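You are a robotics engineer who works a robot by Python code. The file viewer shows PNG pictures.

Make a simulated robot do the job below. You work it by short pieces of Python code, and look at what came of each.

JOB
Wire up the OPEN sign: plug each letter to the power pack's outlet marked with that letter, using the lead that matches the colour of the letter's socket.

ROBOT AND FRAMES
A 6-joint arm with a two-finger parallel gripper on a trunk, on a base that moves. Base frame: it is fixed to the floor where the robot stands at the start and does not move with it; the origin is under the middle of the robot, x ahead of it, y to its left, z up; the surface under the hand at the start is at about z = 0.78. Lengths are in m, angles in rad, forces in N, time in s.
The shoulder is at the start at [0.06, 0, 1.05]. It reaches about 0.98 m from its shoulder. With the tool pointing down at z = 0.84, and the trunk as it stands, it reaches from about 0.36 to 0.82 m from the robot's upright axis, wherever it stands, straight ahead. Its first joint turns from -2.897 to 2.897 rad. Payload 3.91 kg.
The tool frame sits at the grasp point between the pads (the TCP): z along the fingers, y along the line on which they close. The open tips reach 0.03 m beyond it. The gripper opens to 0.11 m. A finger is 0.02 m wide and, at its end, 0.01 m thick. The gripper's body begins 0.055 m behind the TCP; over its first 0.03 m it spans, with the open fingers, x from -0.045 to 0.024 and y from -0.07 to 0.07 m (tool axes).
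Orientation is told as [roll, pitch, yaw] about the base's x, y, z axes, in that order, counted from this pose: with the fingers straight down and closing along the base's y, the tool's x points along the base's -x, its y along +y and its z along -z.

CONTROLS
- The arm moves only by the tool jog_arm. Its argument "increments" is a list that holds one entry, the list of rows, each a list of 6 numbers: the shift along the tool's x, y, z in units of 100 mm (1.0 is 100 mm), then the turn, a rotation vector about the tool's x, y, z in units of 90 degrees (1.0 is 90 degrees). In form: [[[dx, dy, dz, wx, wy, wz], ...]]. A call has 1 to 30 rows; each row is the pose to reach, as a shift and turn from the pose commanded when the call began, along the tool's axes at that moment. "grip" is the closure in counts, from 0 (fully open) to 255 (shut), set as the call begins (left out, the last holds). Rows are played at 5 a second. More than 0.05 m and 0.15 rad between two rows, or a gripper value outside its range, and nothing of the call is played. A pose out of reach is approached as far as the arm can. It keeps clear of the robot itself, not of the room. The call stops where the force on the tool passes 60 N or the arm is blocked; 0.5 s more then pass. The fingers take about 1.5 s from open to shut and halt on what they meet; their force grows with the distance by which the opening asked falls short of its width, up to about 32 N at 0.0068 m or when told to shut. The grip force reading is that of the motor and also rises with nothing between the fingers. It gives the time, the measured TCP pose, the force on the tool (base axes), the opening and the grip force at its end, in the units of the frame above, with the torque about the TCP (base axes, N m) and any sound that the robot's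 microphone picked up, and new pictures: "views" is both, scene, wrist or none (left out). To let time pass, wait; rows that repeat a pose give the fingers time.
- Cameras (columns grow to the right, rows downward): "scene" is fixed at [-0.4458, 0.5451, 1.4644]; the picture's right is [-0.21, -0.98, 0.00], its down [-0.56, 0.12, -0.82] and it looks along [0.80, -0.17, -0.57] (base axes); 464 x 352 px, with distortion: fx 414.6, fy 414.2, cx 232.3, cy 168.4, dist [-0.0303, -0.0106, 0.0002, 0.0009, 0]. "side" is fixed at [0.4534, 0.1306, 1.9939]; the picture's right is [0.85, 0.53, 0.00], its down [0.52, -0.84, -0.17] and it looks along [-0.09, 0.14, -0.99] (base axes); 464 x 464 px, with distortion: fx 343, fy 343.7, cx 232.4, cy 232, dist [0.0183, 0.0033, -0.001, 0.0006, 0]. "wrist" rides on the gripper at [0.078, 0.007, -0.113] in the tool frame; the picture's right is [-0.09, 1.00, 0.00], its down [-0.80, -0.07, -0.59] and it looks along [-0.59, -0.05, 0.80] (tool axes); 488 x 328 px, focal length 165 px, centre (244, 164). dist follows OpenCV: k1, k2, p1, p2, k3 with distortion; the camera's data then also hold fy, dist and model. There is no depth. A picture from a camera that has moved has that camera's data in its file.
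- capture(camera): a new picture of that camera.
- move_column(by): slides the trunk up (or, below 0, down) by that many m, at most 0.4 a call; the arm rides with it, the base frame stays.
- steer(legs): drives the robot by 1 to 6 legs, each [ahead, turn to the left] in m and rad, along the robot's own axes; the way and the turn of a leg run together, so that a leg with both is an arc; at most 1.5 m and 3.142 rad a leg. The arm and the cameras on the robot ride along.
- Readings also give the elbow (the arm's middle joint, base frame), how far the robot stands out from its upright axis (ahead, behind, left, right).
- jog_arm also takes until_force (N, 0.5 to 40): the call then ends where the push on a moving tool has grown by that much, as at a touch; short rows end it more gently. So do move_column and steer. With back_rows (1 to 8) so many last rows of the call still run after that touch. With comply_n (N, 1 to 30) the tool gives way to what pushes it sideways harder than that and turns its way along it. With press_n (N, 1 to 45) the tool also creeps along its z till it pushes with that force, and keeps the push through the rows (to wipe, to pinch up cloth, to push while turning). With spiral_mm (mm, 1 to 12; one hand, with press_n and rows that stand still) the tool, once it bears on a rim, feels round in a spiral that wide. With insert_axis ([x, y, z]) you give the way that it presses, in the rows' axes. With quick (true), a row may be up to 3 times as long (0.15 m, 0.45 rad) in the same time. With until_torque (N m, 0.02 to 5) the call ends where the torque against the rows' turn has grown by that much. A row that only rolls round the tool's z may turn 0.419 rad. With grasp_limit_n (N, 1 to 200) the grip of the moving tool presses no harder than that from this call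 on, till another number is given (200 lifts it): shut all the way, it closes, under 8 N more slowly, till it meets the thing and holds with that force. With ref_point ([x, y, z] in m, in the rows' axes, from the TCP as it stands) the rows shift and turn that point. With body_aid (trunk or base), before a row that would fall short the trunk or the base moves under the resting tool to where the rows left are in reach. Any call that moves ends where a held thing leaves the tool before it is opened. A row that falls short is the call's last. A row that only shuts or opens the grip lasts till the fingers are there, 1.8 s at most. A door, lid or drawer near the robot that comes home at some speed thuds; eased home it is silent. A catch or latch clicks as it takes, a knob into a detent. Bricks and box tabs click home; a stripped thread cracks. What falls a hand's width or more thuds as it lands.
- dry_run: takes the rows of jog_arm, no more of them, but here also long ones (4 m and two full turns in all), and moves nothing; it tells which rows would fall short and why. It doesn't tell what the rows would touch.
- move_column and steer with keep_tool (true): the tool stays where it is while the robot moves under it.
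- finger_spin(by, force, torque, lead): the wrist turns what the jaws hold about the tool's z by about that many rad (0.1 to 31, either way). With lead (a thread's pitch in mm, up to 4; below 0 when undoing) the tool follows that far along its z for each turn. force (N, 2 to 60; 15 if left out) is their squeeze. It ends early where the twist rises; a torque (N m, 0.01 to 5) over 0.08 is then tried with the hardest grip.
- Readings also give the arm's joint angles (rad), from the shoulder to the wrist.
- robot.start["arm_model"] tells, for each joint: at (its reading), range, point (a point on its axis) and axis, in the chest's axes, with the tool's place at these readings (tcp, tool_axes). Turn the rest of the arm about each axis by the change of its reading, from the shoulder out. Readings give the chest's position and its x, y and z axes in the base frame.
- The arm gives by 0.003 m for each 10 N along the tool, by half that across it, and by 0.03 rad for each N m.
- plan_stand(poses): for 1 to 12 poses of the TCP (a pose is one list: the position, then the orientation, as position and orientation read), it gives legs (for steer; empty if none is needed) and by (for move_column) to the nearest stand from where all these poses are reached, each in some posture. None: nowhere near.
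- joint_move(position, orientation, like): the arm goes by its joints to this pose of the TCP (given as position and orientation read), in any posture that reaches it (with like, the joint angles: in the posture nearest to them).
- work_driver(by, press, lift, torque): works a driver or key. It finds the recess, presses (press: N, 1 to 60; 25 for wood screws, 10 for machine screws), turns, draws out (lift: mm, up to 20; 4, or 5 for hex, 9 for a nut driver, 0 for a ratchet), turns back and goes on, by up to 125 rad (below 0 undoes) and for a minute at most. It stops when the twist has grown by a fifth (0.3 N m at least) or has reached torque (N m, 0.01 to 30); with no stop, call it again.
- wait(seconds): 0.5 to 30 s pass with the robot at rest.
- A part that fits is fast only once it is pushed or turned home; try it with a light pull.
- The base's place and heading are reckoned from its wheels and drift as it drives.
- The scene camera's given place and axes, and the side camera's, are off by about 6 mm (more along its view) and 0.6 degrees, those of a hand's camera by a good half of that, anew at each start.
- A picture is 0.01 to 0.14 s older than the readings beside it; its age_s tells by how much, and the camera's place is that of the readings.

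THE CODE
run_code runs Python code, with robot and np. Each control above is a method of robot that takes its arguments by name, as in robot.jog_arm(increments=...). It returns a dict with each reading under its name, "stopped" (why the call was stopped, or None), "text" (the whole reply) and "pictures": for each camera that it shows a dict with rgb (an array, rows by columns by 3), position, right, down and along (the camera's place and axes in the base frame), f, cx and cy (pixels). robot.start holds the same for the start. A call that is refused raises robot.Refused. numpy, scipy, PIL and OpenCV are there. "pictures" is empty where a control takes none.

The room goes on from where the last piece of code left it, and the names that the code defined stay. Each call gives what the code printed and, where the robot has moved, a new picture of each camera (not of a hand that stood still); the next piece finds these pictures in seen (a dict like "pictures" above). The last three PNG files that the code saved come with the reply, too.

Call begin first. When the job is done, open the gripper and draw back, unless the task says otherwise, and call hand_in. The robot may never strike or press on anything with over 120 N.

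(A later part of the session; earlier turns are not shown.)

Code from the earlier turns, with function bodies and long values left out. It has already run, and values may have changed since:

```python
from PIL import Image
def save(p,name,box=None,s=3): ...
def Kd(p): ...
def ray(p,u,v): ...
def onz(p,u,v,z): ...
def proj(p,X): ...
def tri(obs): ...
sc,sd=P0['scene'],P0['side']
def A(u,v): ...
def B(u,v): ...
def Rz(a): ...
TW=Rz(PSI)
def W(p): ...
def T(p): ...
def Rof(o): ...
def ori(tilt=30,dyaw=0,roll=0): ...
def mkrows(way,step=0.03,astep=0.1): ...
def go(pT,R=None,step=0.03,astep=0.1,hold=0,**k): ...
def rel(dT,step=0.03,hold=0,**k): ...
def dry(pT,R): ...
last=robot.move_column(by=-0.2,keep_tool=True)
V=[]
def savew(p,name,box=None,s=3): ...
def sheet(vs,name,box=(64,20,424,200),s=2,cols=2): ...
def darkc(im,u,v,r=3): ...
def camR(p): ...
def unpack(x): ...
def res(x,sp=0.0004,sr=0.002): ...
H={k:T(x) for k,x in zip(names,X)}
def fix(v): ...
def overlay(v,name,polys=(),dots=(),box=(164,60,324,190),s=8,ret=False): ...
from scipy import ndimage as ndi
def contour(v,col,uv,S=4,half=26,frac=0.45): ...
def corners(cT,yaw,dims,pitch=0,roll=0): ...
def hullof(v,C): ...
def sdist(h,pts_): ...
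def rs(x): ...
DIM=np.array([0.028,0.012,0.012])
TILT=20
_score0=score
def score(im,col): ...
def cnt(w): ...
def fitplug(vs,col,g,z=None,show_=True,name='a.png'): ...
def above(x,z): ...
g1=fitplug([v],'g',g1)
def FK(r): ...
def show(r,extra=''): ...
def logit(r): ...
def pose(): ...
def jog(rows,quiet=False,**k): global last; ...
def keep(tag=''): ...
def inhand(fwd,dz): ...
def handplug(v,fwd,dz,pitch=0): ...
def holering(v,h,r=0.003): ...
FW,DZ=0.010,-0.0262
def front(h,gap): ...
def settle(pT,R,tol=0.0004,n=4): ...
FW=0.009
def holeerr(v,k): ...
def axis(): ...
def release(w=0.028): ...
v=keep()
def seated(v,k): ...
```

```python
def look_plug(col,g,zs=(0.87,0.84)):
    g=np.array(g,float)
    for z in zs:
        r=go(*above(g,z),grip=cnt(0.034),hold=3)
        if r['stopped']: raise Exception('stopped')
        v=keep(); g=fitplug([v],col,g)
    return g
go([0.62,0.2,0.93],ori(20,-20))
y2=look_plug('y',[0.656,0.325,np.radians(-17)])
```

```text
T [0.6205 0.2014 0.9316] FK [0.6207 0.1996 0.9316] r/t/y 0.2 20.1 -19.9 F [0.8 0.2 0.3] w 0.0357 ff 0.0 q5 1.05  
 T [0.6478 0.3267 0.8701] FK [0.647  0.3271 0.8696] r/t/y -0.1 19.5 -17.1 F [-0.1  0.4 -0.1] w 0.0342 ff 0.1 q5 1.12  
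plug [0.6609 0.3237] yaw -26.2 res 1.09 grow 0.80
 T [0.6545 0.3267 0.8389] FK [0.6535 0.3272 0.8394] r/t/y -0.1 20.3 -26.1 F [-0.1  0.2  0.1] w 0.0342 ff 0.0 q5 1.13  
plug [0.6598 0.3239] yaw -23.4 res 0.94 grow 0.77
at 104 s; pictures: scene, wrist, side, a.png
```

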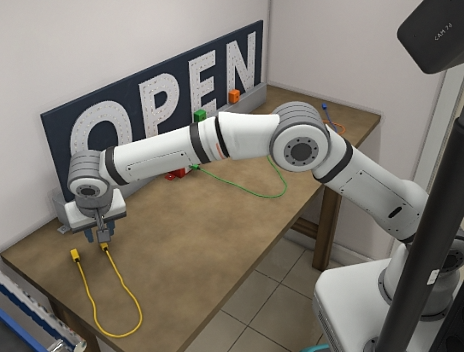

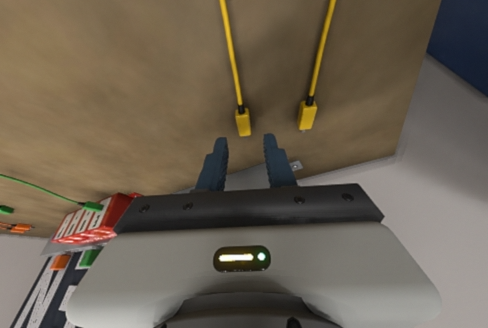

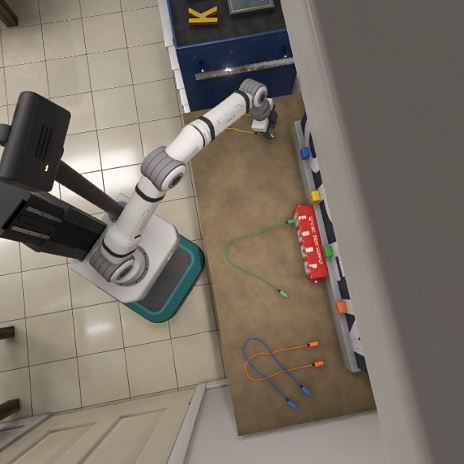

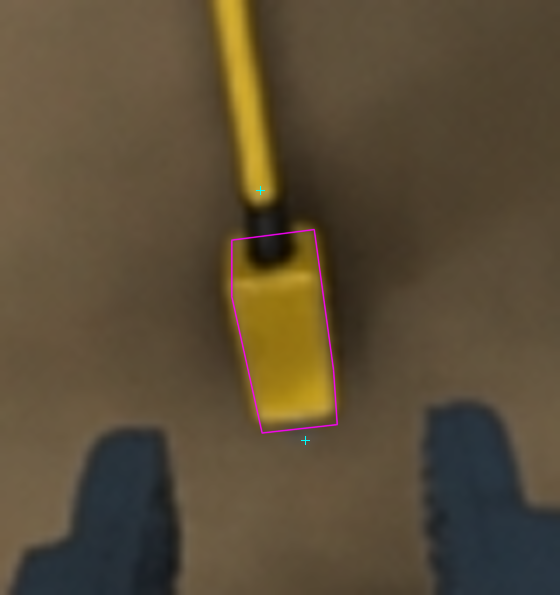

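```python
def reloff(g,v):
    a=g[2]; fw=np.array([np.cos(a),np.sin(a),0]); lf=np.array([-np.sin(a),np.cos(a),0])
    d=np.r_[g[:2],0]-T(v['tcp'])*[1,1,0]
    return d@fw,d@lf,fw,lf
def grab(col,g,lift=0.03,off=0.0108):
    global FW,DZ,ZT
    go(*above(g,0.823),step=0.01,hold=3,quiet=True)
    settle(*above(g,0.820),tol=0.001,n=3)
    r=rel([0,0,-0.014],step=0.0008,until_force=3)
    ZT=FK(r)[2]
    if not r['stopped'] or abs(T(r['position'])[2]-0.812)>0.003: raise Exception('touch not as expected')
    v=keep(); g=fitplug([v],col,g,z=T(v['tcp'])[2]-0.0248,show_=False)
    f_,l_,fw,lf=reloff(g,v); print('off',f_,l_)
    if abs(l_)>0.007 or abs(f_-off)>0.007: raise Exception('plug not as expected')
    rel((f_-off)*fw+l_*lf+[0,0,0.0012],step=0.002,hold=3); v1=keep()
    g=fitplug([v1],col,g,z=T(v['tcp'])[2]-0.0248,show_=False); f_,l_,fw,lf=reloff(g,v1); print('off',f_,l_)
    r=jog([[0.]*6]*5,grip=255); v2=keep()
    FW=f_-0.0015; DZ=-(0.0249+FK(r)[2]-ZT); print('FW,DZ',FW,DZ)
    rel([0,0,lift],step=0.008,hold=2); v3=keep()
    Image.fromarray(np.hstack([overlay(a,'',polys=handplug(a,FW,DZ) if a is not v1 else [],box=(214,110,279,185),s=8,ret=True) for a in (v1,v2,v3)])).save('a.png')
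grab('y',y2)
```

```text
settled e=[-0.5966 -0.2735 -0.513 ] n=2 T [0.6509 0.3263 0.8193] FK [0.649  0.3279 0.8198] r/t/y 0.1 19.8 -23.8 F [ 0.1 -0.1  0.3] w 0.0342 ff 0.0 q5 1.06  
 T [0.6489 0.3278 0.8114] FK [0.648  0.3278 0.8114] r/t/y 0.1 19.8 -23.8 F [0.5 0.2 0.6] w 0.0341 ff 0.1 q5 1.05 stopped in row 16: the force on the tool changed by as much as was asked; the commanded pose now lies on the row's line, as far along as the tool got 
plug [0.6607 0.3225] yaw -21.0 res 1.15 grow 0.95
off 0.012820482560096052 -0.0005256934461511545
 T [0.6502 0.3273 0.8122] FK [0.6502 0.3267 0.8123] r/t/y 0.1 19.8 -23.8 F [ 0.2  0.  -0.1] w 0.0342 ff 0.2 q5 1.05  
plug [0.6599 0.3234] yaw -21.1 res 1.11 grow 1.04
off 0.009445542651058117 0.00033951825297285514
 T [0.6502 0.3272 0.812 ] FK [0.651  0.3262 0.8129] r/t/y -0.1 19.9 -23.2 F [-0.1  0.  -0. ] w 0.0115 ff 31.7 q5 1.04  
FW,DZ 0.007945542651058117 -0.026442433000406274
 T [0.6512 0.3291 0.8409] FK [0.6496 0.3286 0.8412] r/t/y -0.1 19.9 -23.2 F [-0.  -0.1 -0.2] w 0.0115 ff 32.2 q5 1.10
at 114 s; pictures: scene, wrist, side, a.png
```

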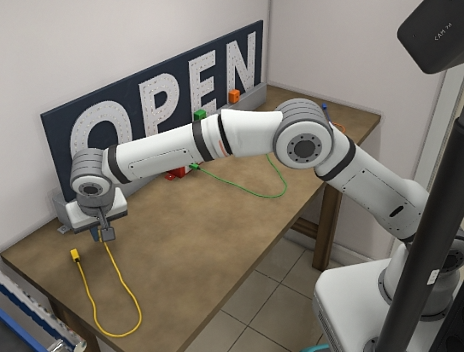

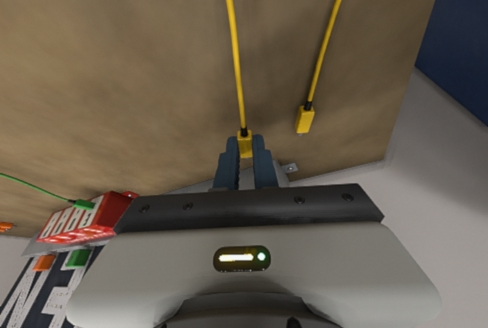

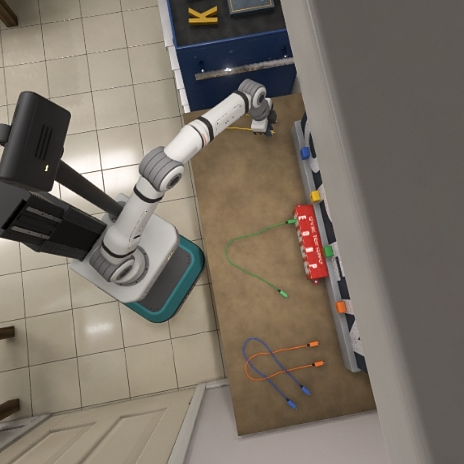

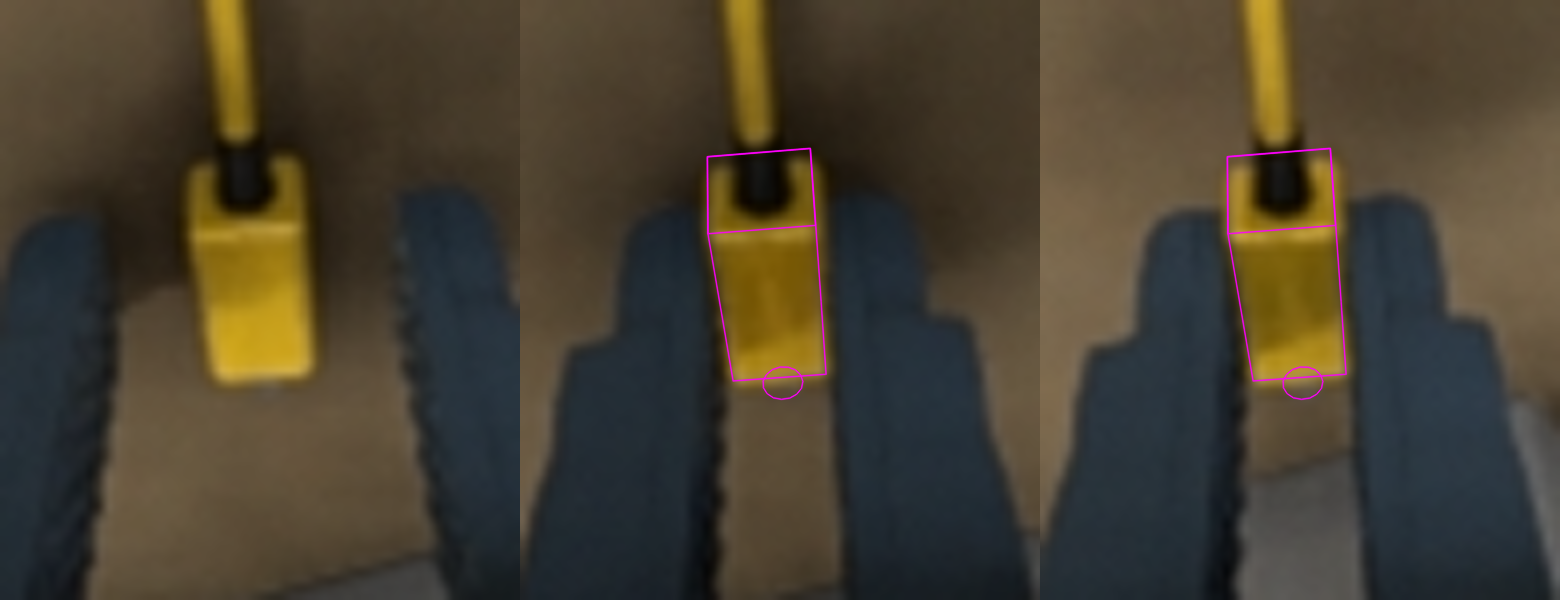

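```python
FW=0.009
go([0.61,0.25,0.90],ori(20,-30),step=0.015)
go([0.58,-0.02,0.90],ori(20,-45),step=0.015,hold=2)
```

```text
T [0.6079 0.2487 0.9024] FK [0.6077 0.2472 0.9021] r/t/y 0.3 19.9 -30.1 F [ 0.5 -0.8 -0.7] w 0.0115 ff 31.3 q5 1.10  
 T [ 0.5794 -0.0184  0.8999] FK [ 0.5785 -0.0188  0.9003] r/t/y 0.0 20.5 -45.1 F [-0.1  0.  -0.2] w 0.0115 ff 32.3 q5 0.92
at 121 s; pictures: scene, wrist, side
```

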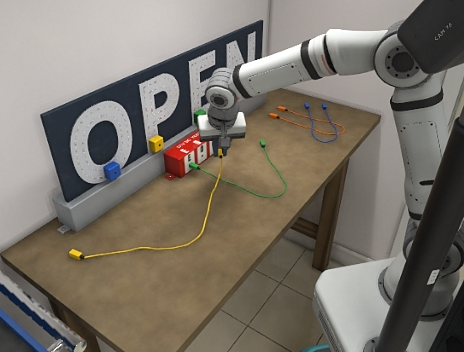

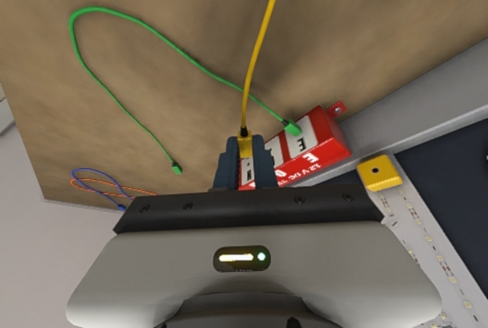

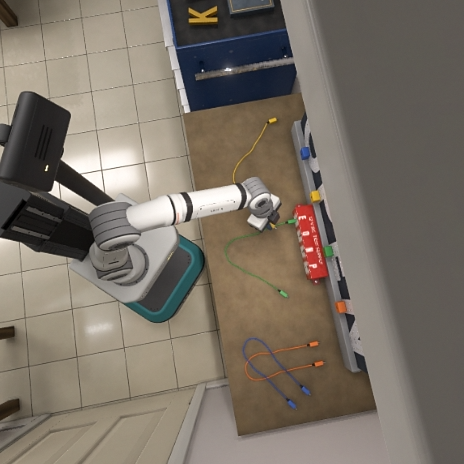

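```python
go([0.53,-0.21,0.89],ori(20,-50),step=0.012,hold=2)
a=robot.capture(camera='scene')['pictures']['scene']
go([0.60,-0.1815,0.86],ori(20,0),step=0.012,astep=0.07,hold=2)
save(a,'a.png',(40,90,340,320),4)
```

```text
T [ 0.5306 -0.2105  0.8905] FK [ 0.5294 -0.21    0.8905] r/t/y -0.3 19.7 -50.1 F [-0.1 -0.1 -0.1] w 0.0115 ff 32.6 q5 0.79  
 T [ 0.6014 -0.1815  0.8602] FK [ 0.6    -0.1816  0.8597] r/t/y 0.0 20.1 -0.3 F [ 0.1  0.4 -0.2] w 0.0115 ff 31.8 q5 0.69
at 128 s; pictures: scene, wrist, side, a.png
```

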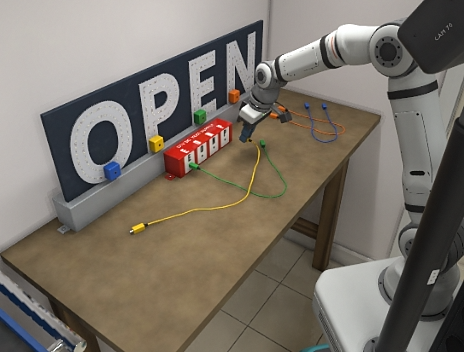

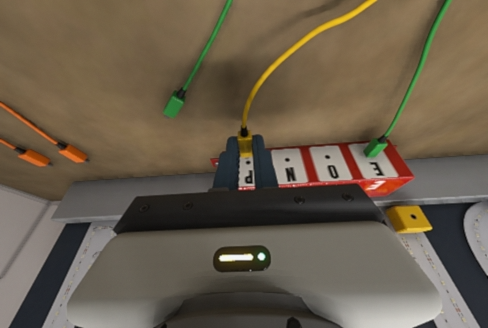

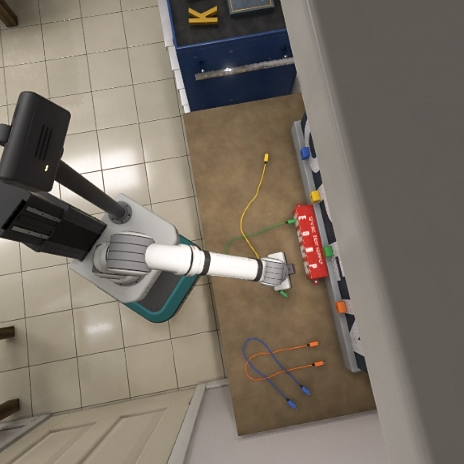

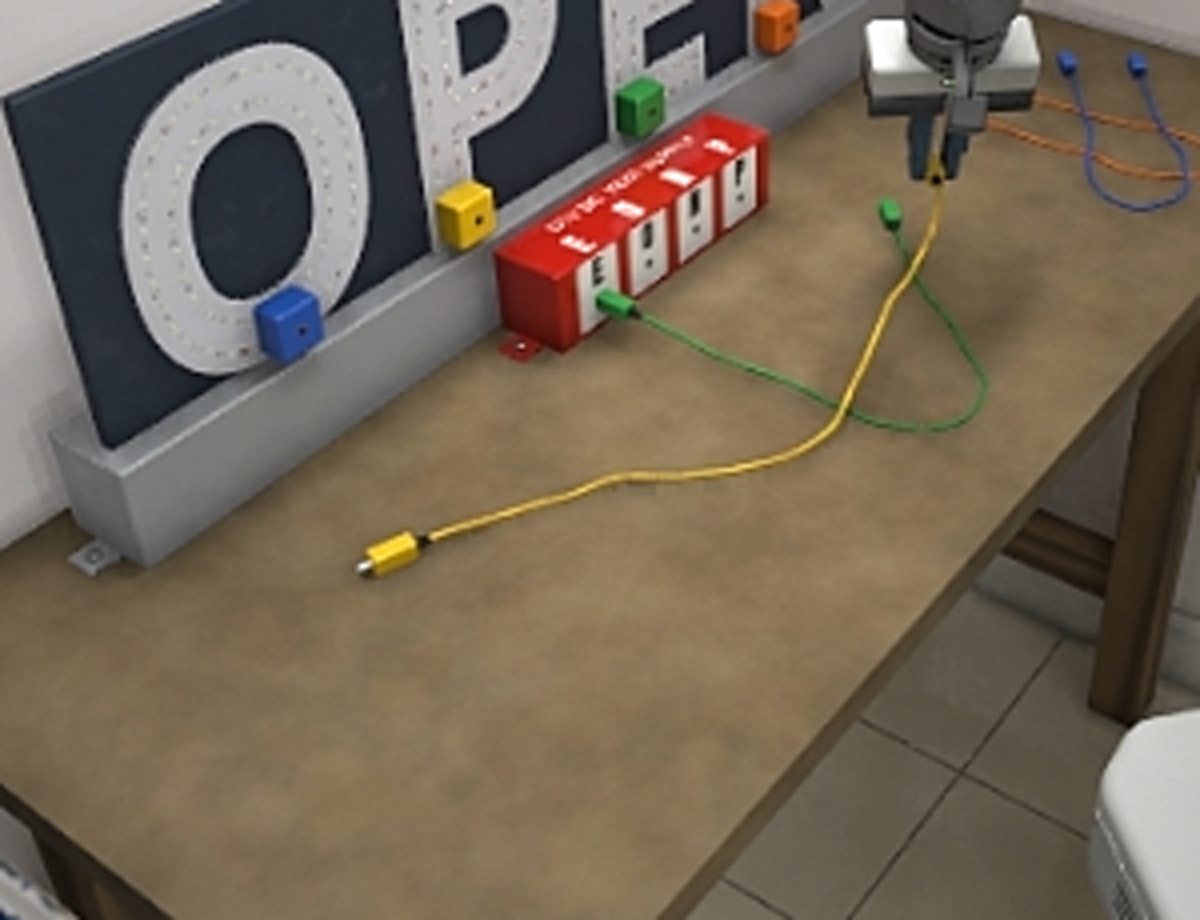

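```python
def aim(k,zb=0.0008):
    global HT
    R=ori(TILT,0)
    go(front(H[k],0.016),R,step=0.008,hold=2,quiet=True)
    settle(front(H[k],0.009)+[0,0,zb],R,tol=0.0006,n=3); v=keep()
    e=holeerr(v,k); print('hole err',e*1000)
    overlay(v,'a.png',polys=handplug(v,FW,DZ)+[holering(v,H[k]),holering(v,H[k]+e,0.001)],box=(204,115,289,190),s=9)
    if np.abs(e).max()>0.004: raise Exception('hole not as expected')
    HT=H[k]+e+[0,0,zb]
    settle(front(HT,0.003),R,tol=0.0005,n=4)
def push(d=0.018,f=6):
    r=rel([d,0,0],step=0.0007,until_force=f)
    print('gap',(front(HT,0)-T(pose()[0]))*1000,'torque',T(r['ft_torque']))
def inpic(k,name='b.png'):
    v=keep(); overlay(v,name,polys=handplug(v,FW,DZ)+[holering(v,H[k])],box=(194,115,299,190),s=9)
aim('P'); push(); inpic('P')
```

```text
settled e=[-0.1002  0.1503 -0.4057] n=1 T [ 0.642  -0.1812  0.8325] FK [ 0.6409 -0.1817  0.8327] r/t/y 0.1 20.1 0.2 F [0.4 0.3 0. ] w 0.0115 ff 32.0 q5 0.67  
hole err [ 0.      0.2221 -0.2189]
settled e=[-0.7874 -0.6317 -1.0677] n=3 T [ 0.6475 -0.1825  0.8322] FK [ 0.6461 -0.1822  0.8319] r/t/y 0.1 20.1 0.2 F [ 0.1  0.  -0.5] w 0.0115 ff 32.5 q5 0.68  
 T [ 0.6523 -0.1832  0.8322] FK [ 0.651  -0.1831  0.8319] r/t/y 0.1 20.2 0.2 F [ 1.1  0.1 -0.3] w 0.0115 ff 31.5 q5 0.68 stopped in row 9: the force on the tool changed by as much as was asked; the commanded pose now lies on the row's line, as far along as the tool got 
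gap [-1.1484  1.5187  1.0638] torque [ 0.0074 -0.0068  0.01  ]
at 137 s; pictures: scene, wrist, side, a.png, b.png
```

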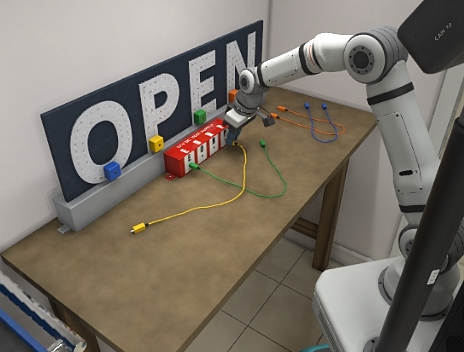

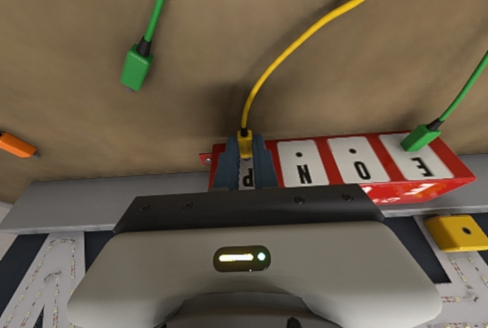

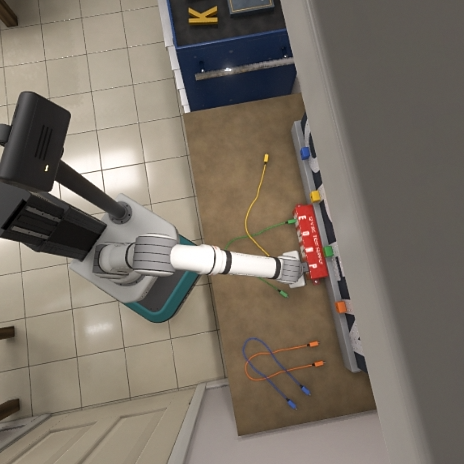

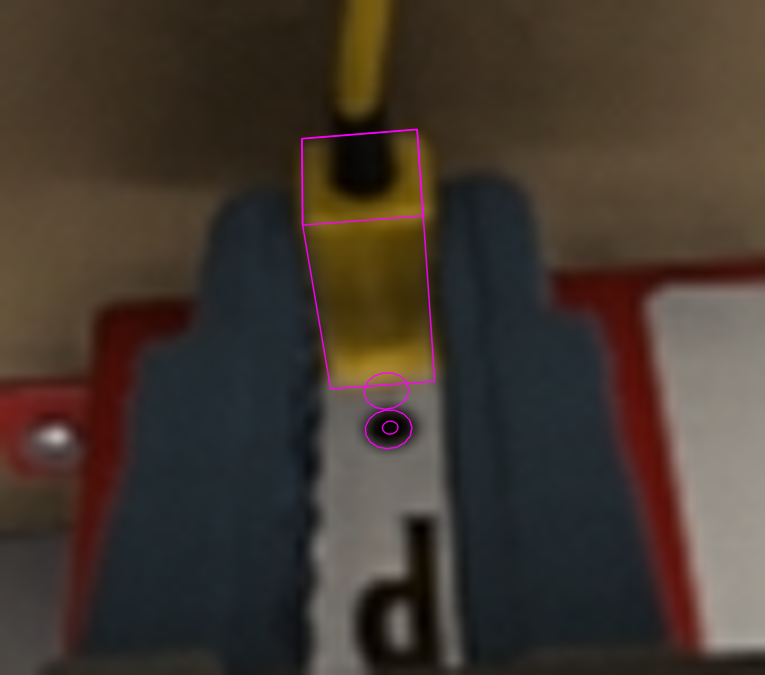

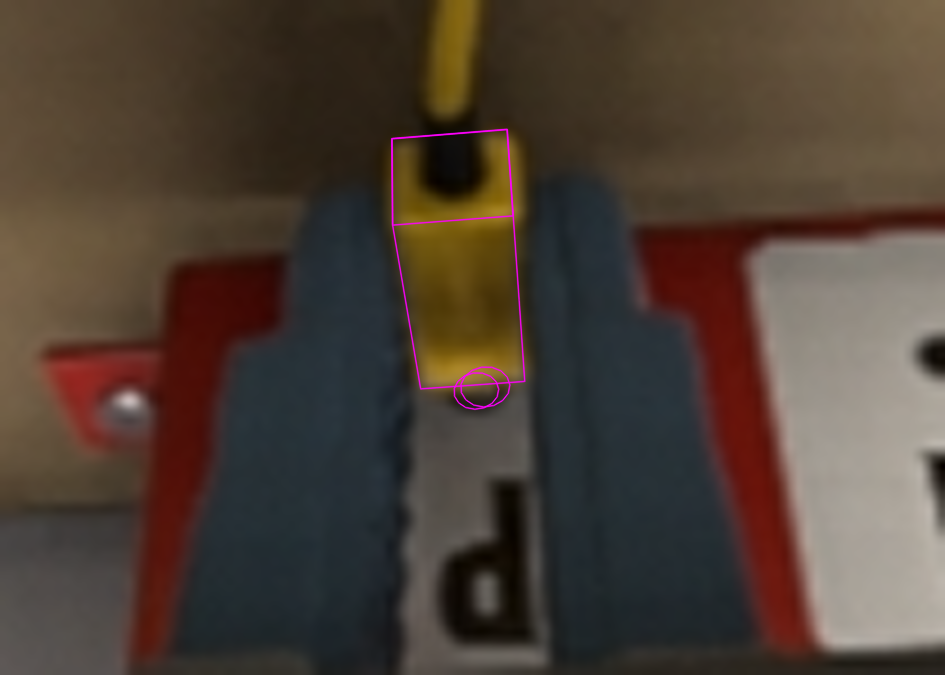

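```python
def spiral(f=13):
    try:
        r=jog([[0.]*6]*10,press_n=f,spiral_mm=3,insert_axis=axis(),ref_point=[float(a) for a in inhand(FW+0.02,DZ)])
    except robot.Refused as e:
        print('refused',e); r=jog([[0.]*6]*10,press_n=f,spiral_mm=3,insert_axis=axis())
    P,Rc=pose(); print('plug face',T(P+Rc@inhand(FW+0.014,DZ)),[l for l in r['text'].split('\n') if 'since' in l])
spiral(); inpic('P')
```

```text
T [ 0.6594 -0.1813  0.8325] FK [ 0.6585 -0.1822  0.8318] r/t/y -0.2 18.6 -0.2 F [-7.4 -0.6 -0.4] w 0.0115 ff 31.9 q5 0.72 stopped in row 10: it sank and bears again, or is held from two sides; the commanded pose is now the measured one 
plug face [ 0.6813 -0.1821  0.8048] ['the tool went since the first touch: [0.0035, 0.0036, 0.0006]']
at 147 s; pictures: scene, wrist, side, b.png
```

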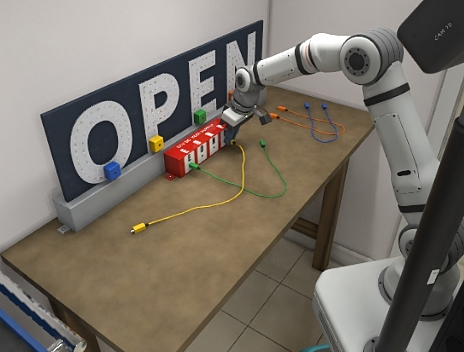

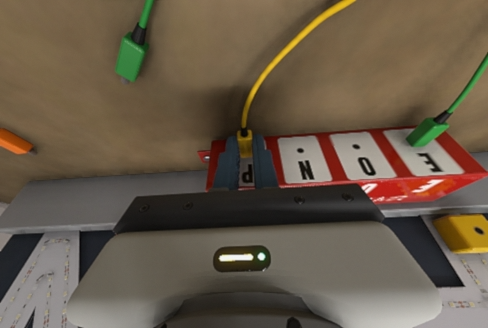

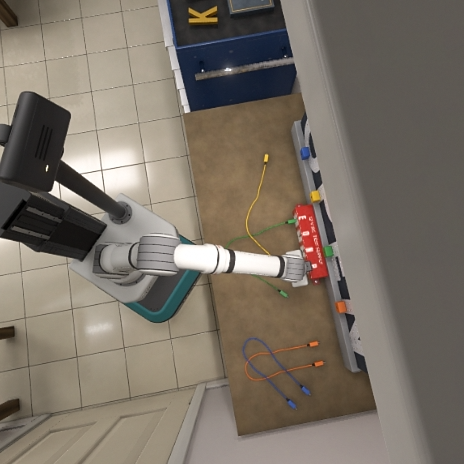

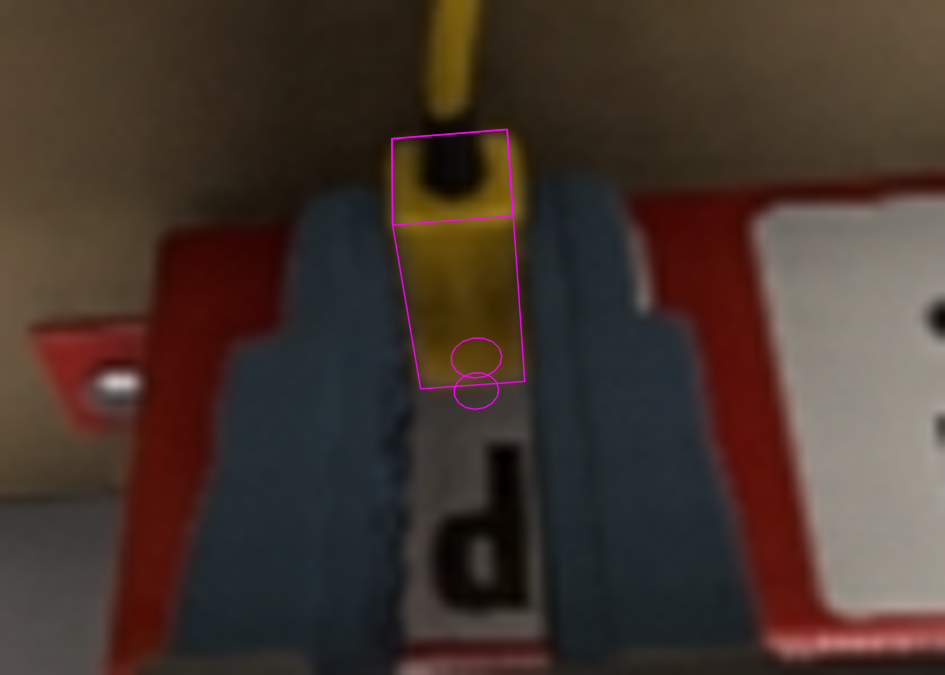

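```python
def level():
    P,Rc=pose(); piv=P+Rc@inhand(FW+0.014,DZ); Rn=ori(TILT,0)
    go(T(piv-Rn@inhand(FW+0.014,DZ)),Rn,astep=0.015,hold=2)
def face(): 
    r=last; print('plug face (reading)',T(np.array(r['position'])+Rof(r['orientation'])@inhand(FW+0.014,DZ)))
level(); face()
push(0.009,15); face(); inpic('P')
```

```text
T [ 0.659  -0.1816  0.832 ] FK [ 0.6584 -0.1831  0.8329] r/t/y -0.1 19.7 0.2 F [-0.1 -0.4 -2.1] w 0.0115 ff 32.1 q5 0.70  
plug face (reading) [ 0.6819 -0.1815  0.8054]
 T [ 0.6613 -0.1822  0.8323] FK [ 0.6609 -0.1829  0.8317] r/t/y 0.1 19.5 0.0 F [-4.3 -0.8 -0.9] w 0.0115 ff 31.4 q5 0.71 stopped in row 12: the force on the tool changed by as much as was asked; the commanded pose now lies on the row's line, as far along as the tool got ['heard: snap']
gap [-11.0332   1.1875   1.1982] torque [-0.0663  0.0608 -0.02  ]
plug face (reading) [ 0.6841 -0.1822  0.8057]
at 151 s; pictures: scene, wrist, side, b.png
```

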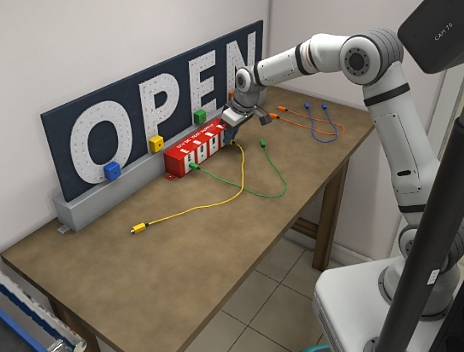

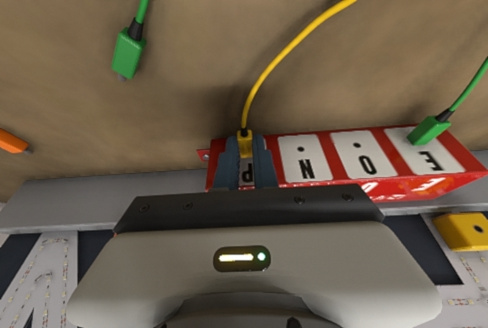

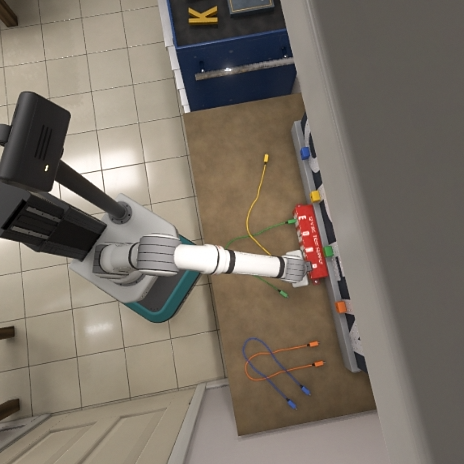

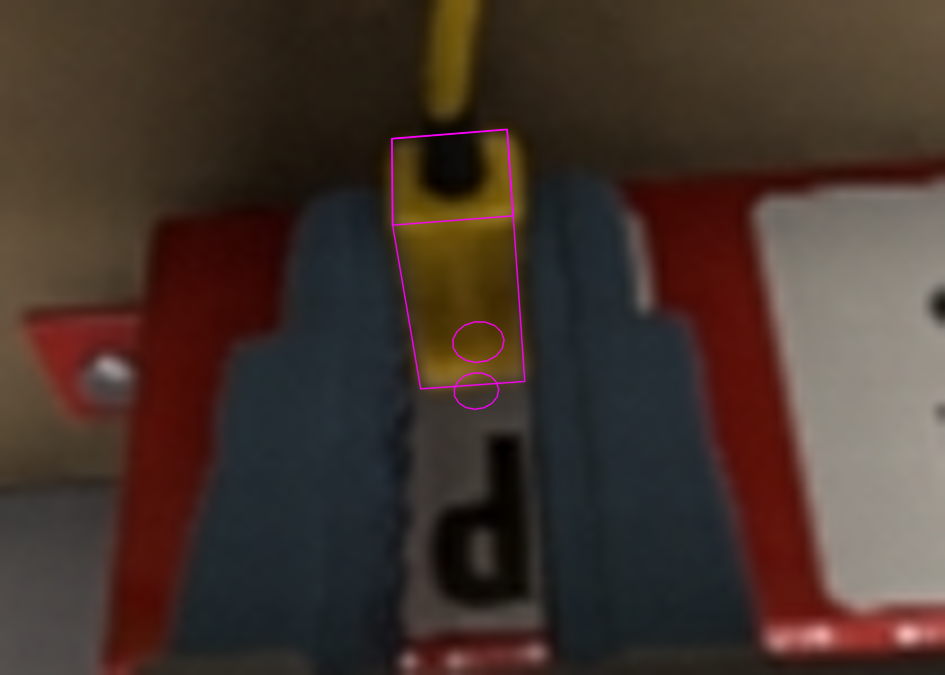

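```python
def Fn(r): return T(r.get('mean force',r['ft_force']))[0]
def tug():
    n0=T(last['position'])[0]; tot=0
    for i in range(10):
        r=rel([-0.0008,0,0],hold=3,quiet=True); tot+=0.0008
        if Fn(r)>1.5: break
    show(r,'tug'); moved=n0-T(r['position'])[0]; print('moved %.1f mm, pull %.1f N'%(moved*1000,Fn(r)))
    if Fn(r)<1.5 or moved>0.0018: raise Exception('does not hold')
    for i in range(6):
        r=rel([0.0009,0,0],hold=3,quiet=True)
        if Fn(r)<0.3: break
    show(r,'eased')
tug(); release()
# side camera offsets from known plugs
kn=[(B(497,795),[0.638,-0.2107]),(B(455,856),[0.591,-0.2545]),(B(396,221),[0.660,0.3235])]
for o,k in kn: print(T(onz(*o,0.79))[:2]-k)
def side(u,v): return T(onz(sd,u,v,0.79))[:2]-np.mean([T(onz(*o,0.79))[:2]-k for o,k in kn],0)
print(side(266,158))
go([0.60,0.05,0.93],ori(20,30),hold=1)
a=robot.capture(camera='side')['pictures']['side']; save(a,'b.png',(200,120,350,320),5)
```

```text
tug T [ 0.661  -0.182   0.8319] FK [ 0.662  -0.1816  0.8323] r/t/y -0.3 20.5 0.0 F [ 4.5 -2.6 -2.2] w 0.0115 ff 32.7 q5 0.69  
moved 0.4 mm, pull 4.5 N
eased T [ 0.6611 -0.1821  0.832 ] FK [ 0.6623 -0.1818  0.8321] r/t/y -0.1 20.1 -0.1 F [-0.6 -0.6 -1.7] w 0.0115 ff 31.6 q5 0.69  
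 T [ 0.6613 -0.1823  0.8327] FK [ 0.6623 -0.1819  0.8326] r/t/y -0.1 20.1 -0.1 F [-0.1 -0.3 -0.2] w 0.0276 ff 0.1 q5 0.70  
 T [ 0.6495 -0.1826  0.8665] FK [ 0.6501 -0.1822  0.868 ] r/t/y -0.1 20.1 0.1 F [-0.1  0.1 -0.9] w 0.0276 ff 0.1 q5 0.76  
 T [ 0.6281 -0.1836  0.9062] FK [ 0.629  -0.1821  0.9067] r/t/y 0.0 20.0 -0.1 F [ 0.3  0.3 -0.3] w 0.0276 ff 0.0 q5 0.83  
[ 0.0016 -0.0007]
[ 0.0019 -0.0011]
[-0.0005 -0.    ]
[0.631  0.2375]
 T [0.5988 0.0488 0.9296] FK [0.5995 0.0494 0.9288] r/t/y 0.0 20.1 30.4 F [-0.6 -1.1 -0.4] w 0.0276 ff 0.0 q5 0.87
at 162 s; pictures: scene, wrist, side, b.png
```

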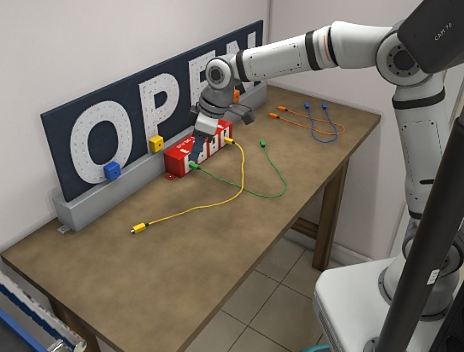

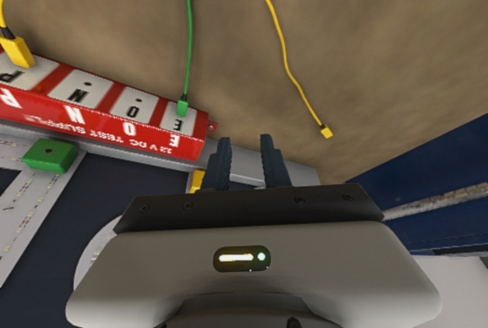

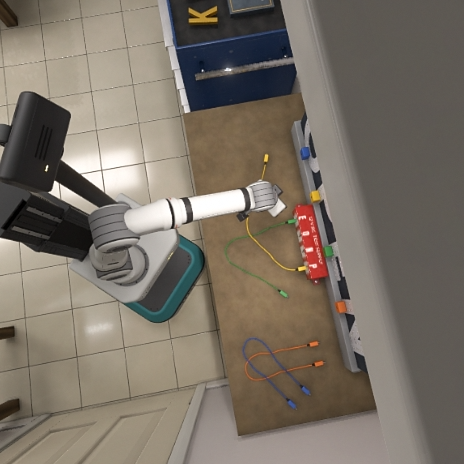

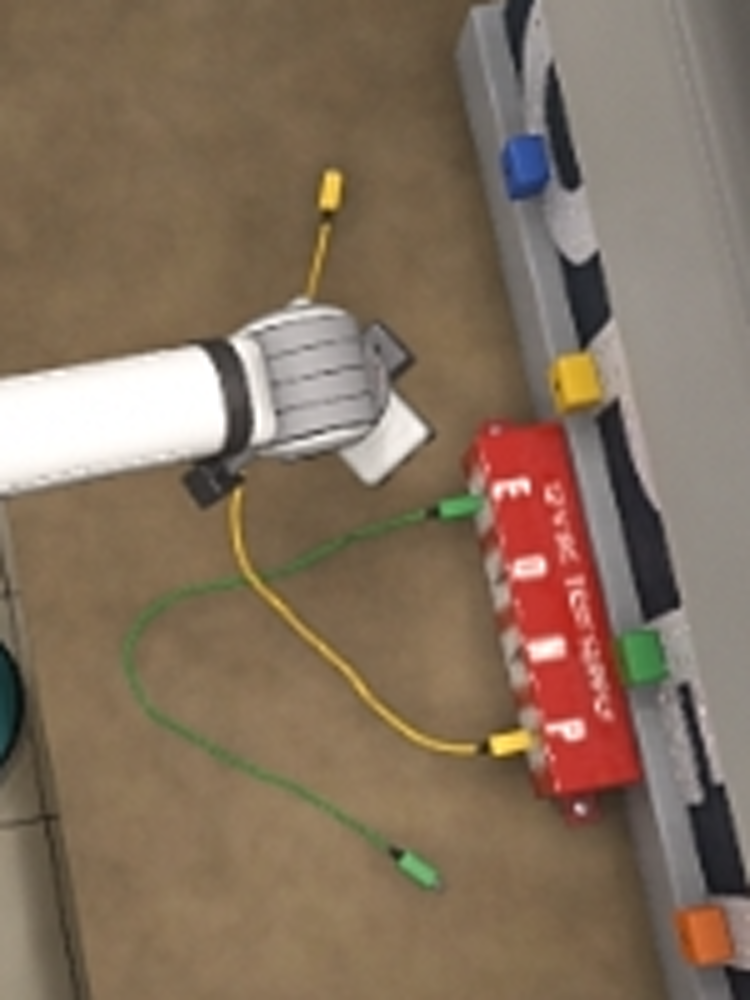

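```python
go([0.62,0.2,0.92],ori(20,70),grip=cnt(0.034))
y1=look_plug('y',[0.631,0.2375,np.radians(72)])
```

```text
T [0.6195 0.2002 0.9223] FK [0.6203 0.2008 0.9216] r/t/y -0.2 19.9 70.1 F [-0.8 -0.2  0.8] w 0.0339 ff 0.1 q5 1.06  
 T [0.6275 0.2292 0.8725] FK [0.6292 0.2297 0.8722] r/t/y 0.3 19.8 71.8 F [ 0.1  0.2 -0.3] w 0.0339 ff 0.1 q5 0.99  
plug [0.6337 0.2432] yaw 69.5 res 1.41 grow 1.20
 T [0.6288 0.2318 0.8377] FK [0.6292 0.2318 0.8383] r/t/y 0.1 20.2 69.5 F [ 0.1  0.2 -0.6] w 0.0339 ff 0.0 q5 0.89  
plug [0.632  0.2419] yaw 72.5 res 1.19 grow 0.82
at 166 s; pictures: scene, wrist, side, a.png
```

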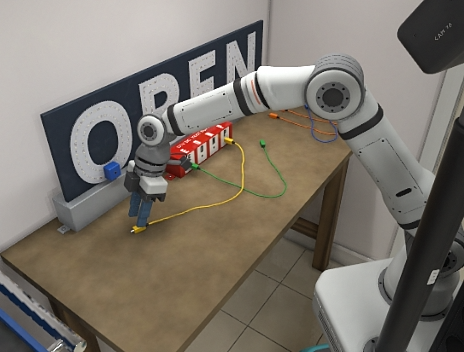

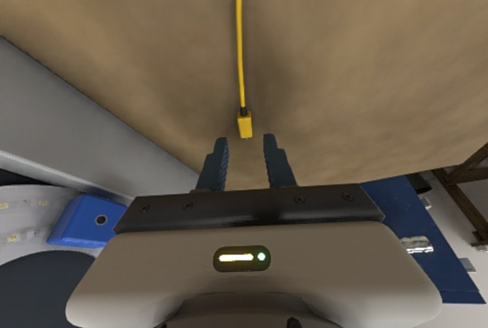

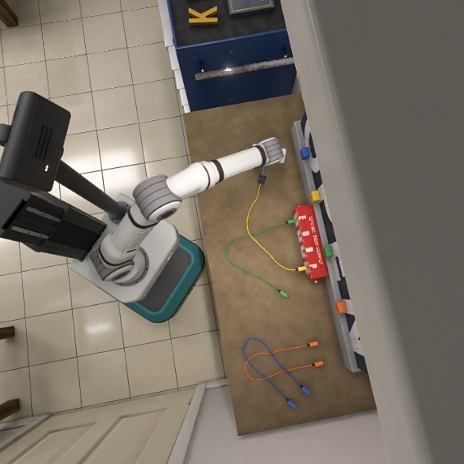

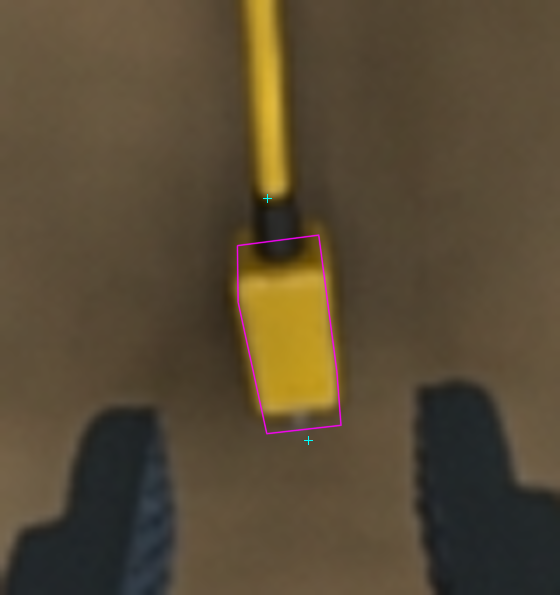

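```python
_contour=contour
FR={'g':0.45,'y':0.68,'o':0.6,'b':0.5}
def contour(v,col,uv,**k): return _contour(v,col,uv,frac=FR[col],**k)
y1=fitplug([V[-1]],'y',y1,name='b.png')
grab('y',y1,off=0.0102)
```

```text
plug [0.6331 0.2445] yaw 72.1 res 1.26 grow -0.78
settled e=[ 0.1655 -0.3334 -0.8684] n=2 T [0.6307 0.2339 0.8193] FK [0.6299 0.2346 0.8192] r/t/y -0.1 20.0 71.8 F [-0.2 -0.2 -0.1] w 0.0339 ff 0.1 q5 0.87  
 T [0.6296 0.2338 0.8116] FK [0.6296 0.2345 0.8117] r/t/y -0.1 20.0 71.8 F [0.  0.6 1.1] w 0.034 ff 0.2 q5 0.86 stopped in row 13: the force on the tool changed by as much as was asked; the commanded pose now lies on the row's line, as far along as the tool got 
plug [0.6303 0.2369] yaw 71.4 res 1.70 grow -0.40
off 0.0024256594286486723 0.0003925927918245903
Traceback (most recent call last):
  File "code32", line 5, in <module>
    grab('y',y1,off=0.0102)
    ~~~~^^^^^^^^^^^^^^^^^^^
  File "code24", line 14, in grab
    if abs(l_)>0.007 or abs(f_-off)>0.007: raise Exception('plug not as expected')
                                           ^^^^^^^^^^^^^^^^^^^^^^^^^^^^^^^^^^^^^^^
Exception: plug not as expected
at 172 s; pictures: scene, wrist, side, b.png
```

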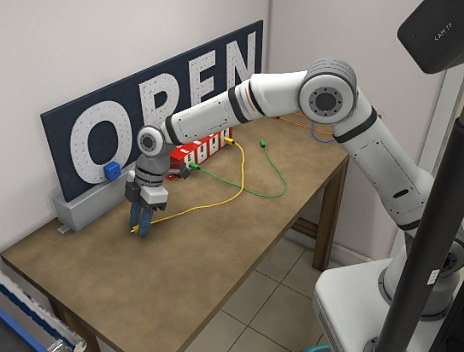

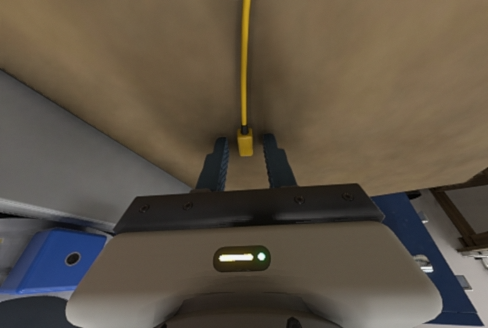

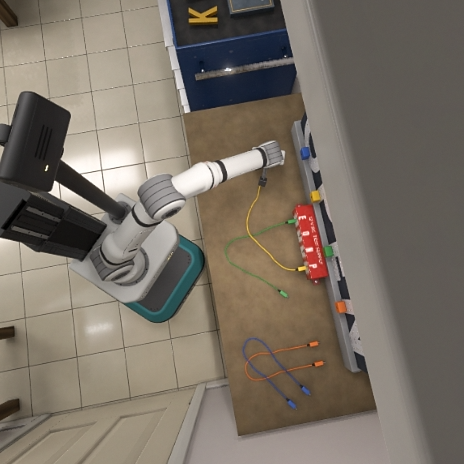

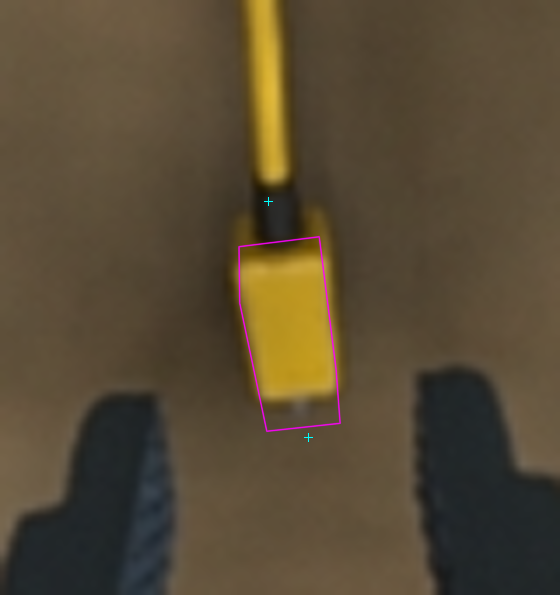

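```python
FR.update(y=0.5,o=0.5)
def sample(v,col,PT):
    uv=proj(v,np.array(PT)@TW.T); sc_=_score0(v['rgb'],col)
    return ndi.map_coordinates(sc_,[uv[:,1],uv[:,0]],order=3,mode='nearest')
def edgefit(v,col,g,z):
    a=g[2]; fw=np.array([np.cos(a),np.sin(a),0]); lf=np.array([-np.sin(a),np.cos(a),0]); c=np.r_[g[:2],z+0.006]
    for it in range(2):
        t=np.arange(-0.013,0.01301,0.0002)
        pr=np.mean([sample(v,col,[c+fw*s_+lf*b for b in t]) for s_ in(-0.006,-0.002,0.002,0.006)],0)
        bg=min(pr[:8].mean(),pr[-8:].mean()); m=pr>(pr.max()+bg)/2; c=c+lf*(t[m].min()+t[m].max())/2
        t=np.arange(-0.004,0.032,0.0002)
        pr=np.mean([sample(v,col,[c+fw*s_+lf*b for s_ in t]) for b in(-0.003,0,0.003)],0)
        i=np.argmin(np.gradient(ndi.gaussian_filter1d(pr,4))); c=c+fw*(t[i]-0.014)
    return np.r_[c[:2],a]
# reference: first grasp (green), picture before shutting
ref=[u for u in V if abs(T(u['tcp'])[2]-0.8125)<0.002 and u.get('width',0)>0.03]
for u,col,g in [(ref[1],'g',g1),(ref[3],'y',y2),(ref[-1],'y',y1)]:
    e=edgefit(u,col,g,T(u['tcp'])[2]-(0.0248 if u is ref[-1] else 0.0260)); print(col,e,reloff(e,u)[:2])
v=V[-1]; e=edgefit(v,'y',y1,T(v['tcp'])[2]-0.0248)
overlay(v,'a.png',polys=[hullof(v,corners(np.r_[e[:2],T(v['tcp'])[2]-0.0248],e[2],DIM))],box=(204,110,289,185),s=9)
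```

```text
g [ 0.6379 -0.21   -0.8203] (np.float64(0.008694572480989867), np.float64(0.0005452800117285673))
y [ 0.6563  0.325  -0.4079] (np.float64(0.005504185129643101), np.float64(0.000736509499948573))
y [0.63   0.2367 1.2589] (np.float64(0.002118102081291944), np.float64(0.0006250272949343477))
at 172 s; pictures: a.png
```

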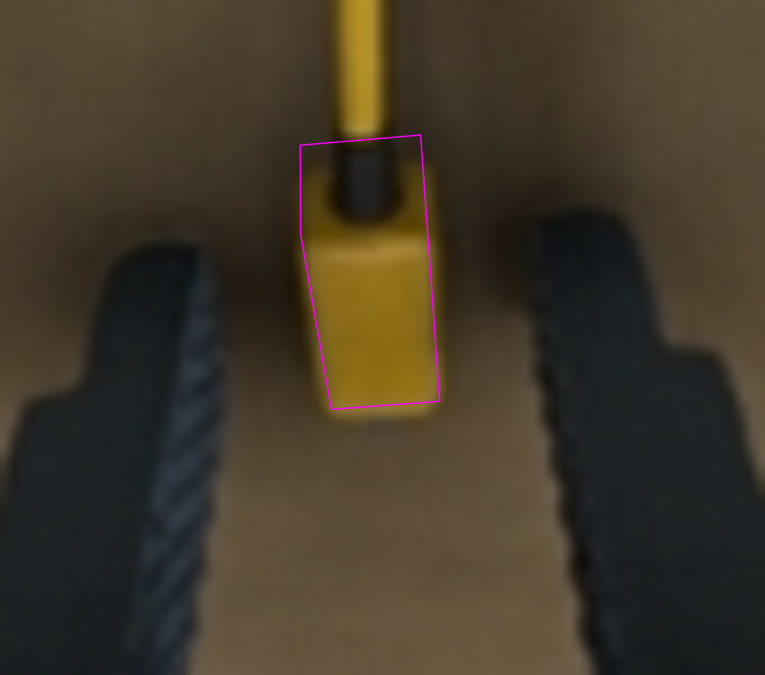

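```python
FR.update(y=0.45,o=0.45,b=0.45)
def close_on(g,dfw,dlf,lift=0.03):
    global FW,DZ
    a=g[2]; fw=np.array([np.cos(a),np.sin(a),0]); lf=np.array([-np.sin(a),np.cos(a),0])
    rel([0,0,0.0015],hold=1,quiet=True)
    rel(dfw*fw+dlf*lf,step=0.002,hold=3); v1=keep()
    r=jog([[0.]*6]*5,grip=255); v2=keep()
    FW=0.009; DZ=-(0.0249+FK(r)[2]-ZT); print('FW,DZ',FW,DZ)
    rel([0,0,lift],step=0.008,hold=2); v3=keep()
    Image.fromarray(np.hstack([overlay(a,'',polys=handplug(a,FW,DZ) if a is not v1 else [],box=(214,110,279,185),s=8,ret=True) for a in (v1,v2,v3)])).save('a.png')
close_on(y1,-0.004,0.0005)
```

```text
T [0.6279 0.2297 0.8129] FK [0.6276 0.2306 0.8142] r/t/y -0.1 20.0 71.8 F [0.1 0.3 0. ] w 0.0341 ff 0.0 q5 0.86  
 T [0.628  0.2297 0.8127] FK [0.6276 0.2306 0.8142] r/t/y -0.1 20.0 71.8 F [ 0.2  0.  -0.1] w 0.0118 ff 32.0 q5 0.86  
FW,DZ 0.009 -0.02746338582649388
 T [0.6281 0.2317 0.8426] FK [0.6273 0.2317 0.8429] r/t/y -0.1 20.0 71.8 F [-0.3  0.1  0.1] w 0.0118 ff 32.2 q5 0.92
at 176 s; pictures: scene, wrist, side, a.png
```

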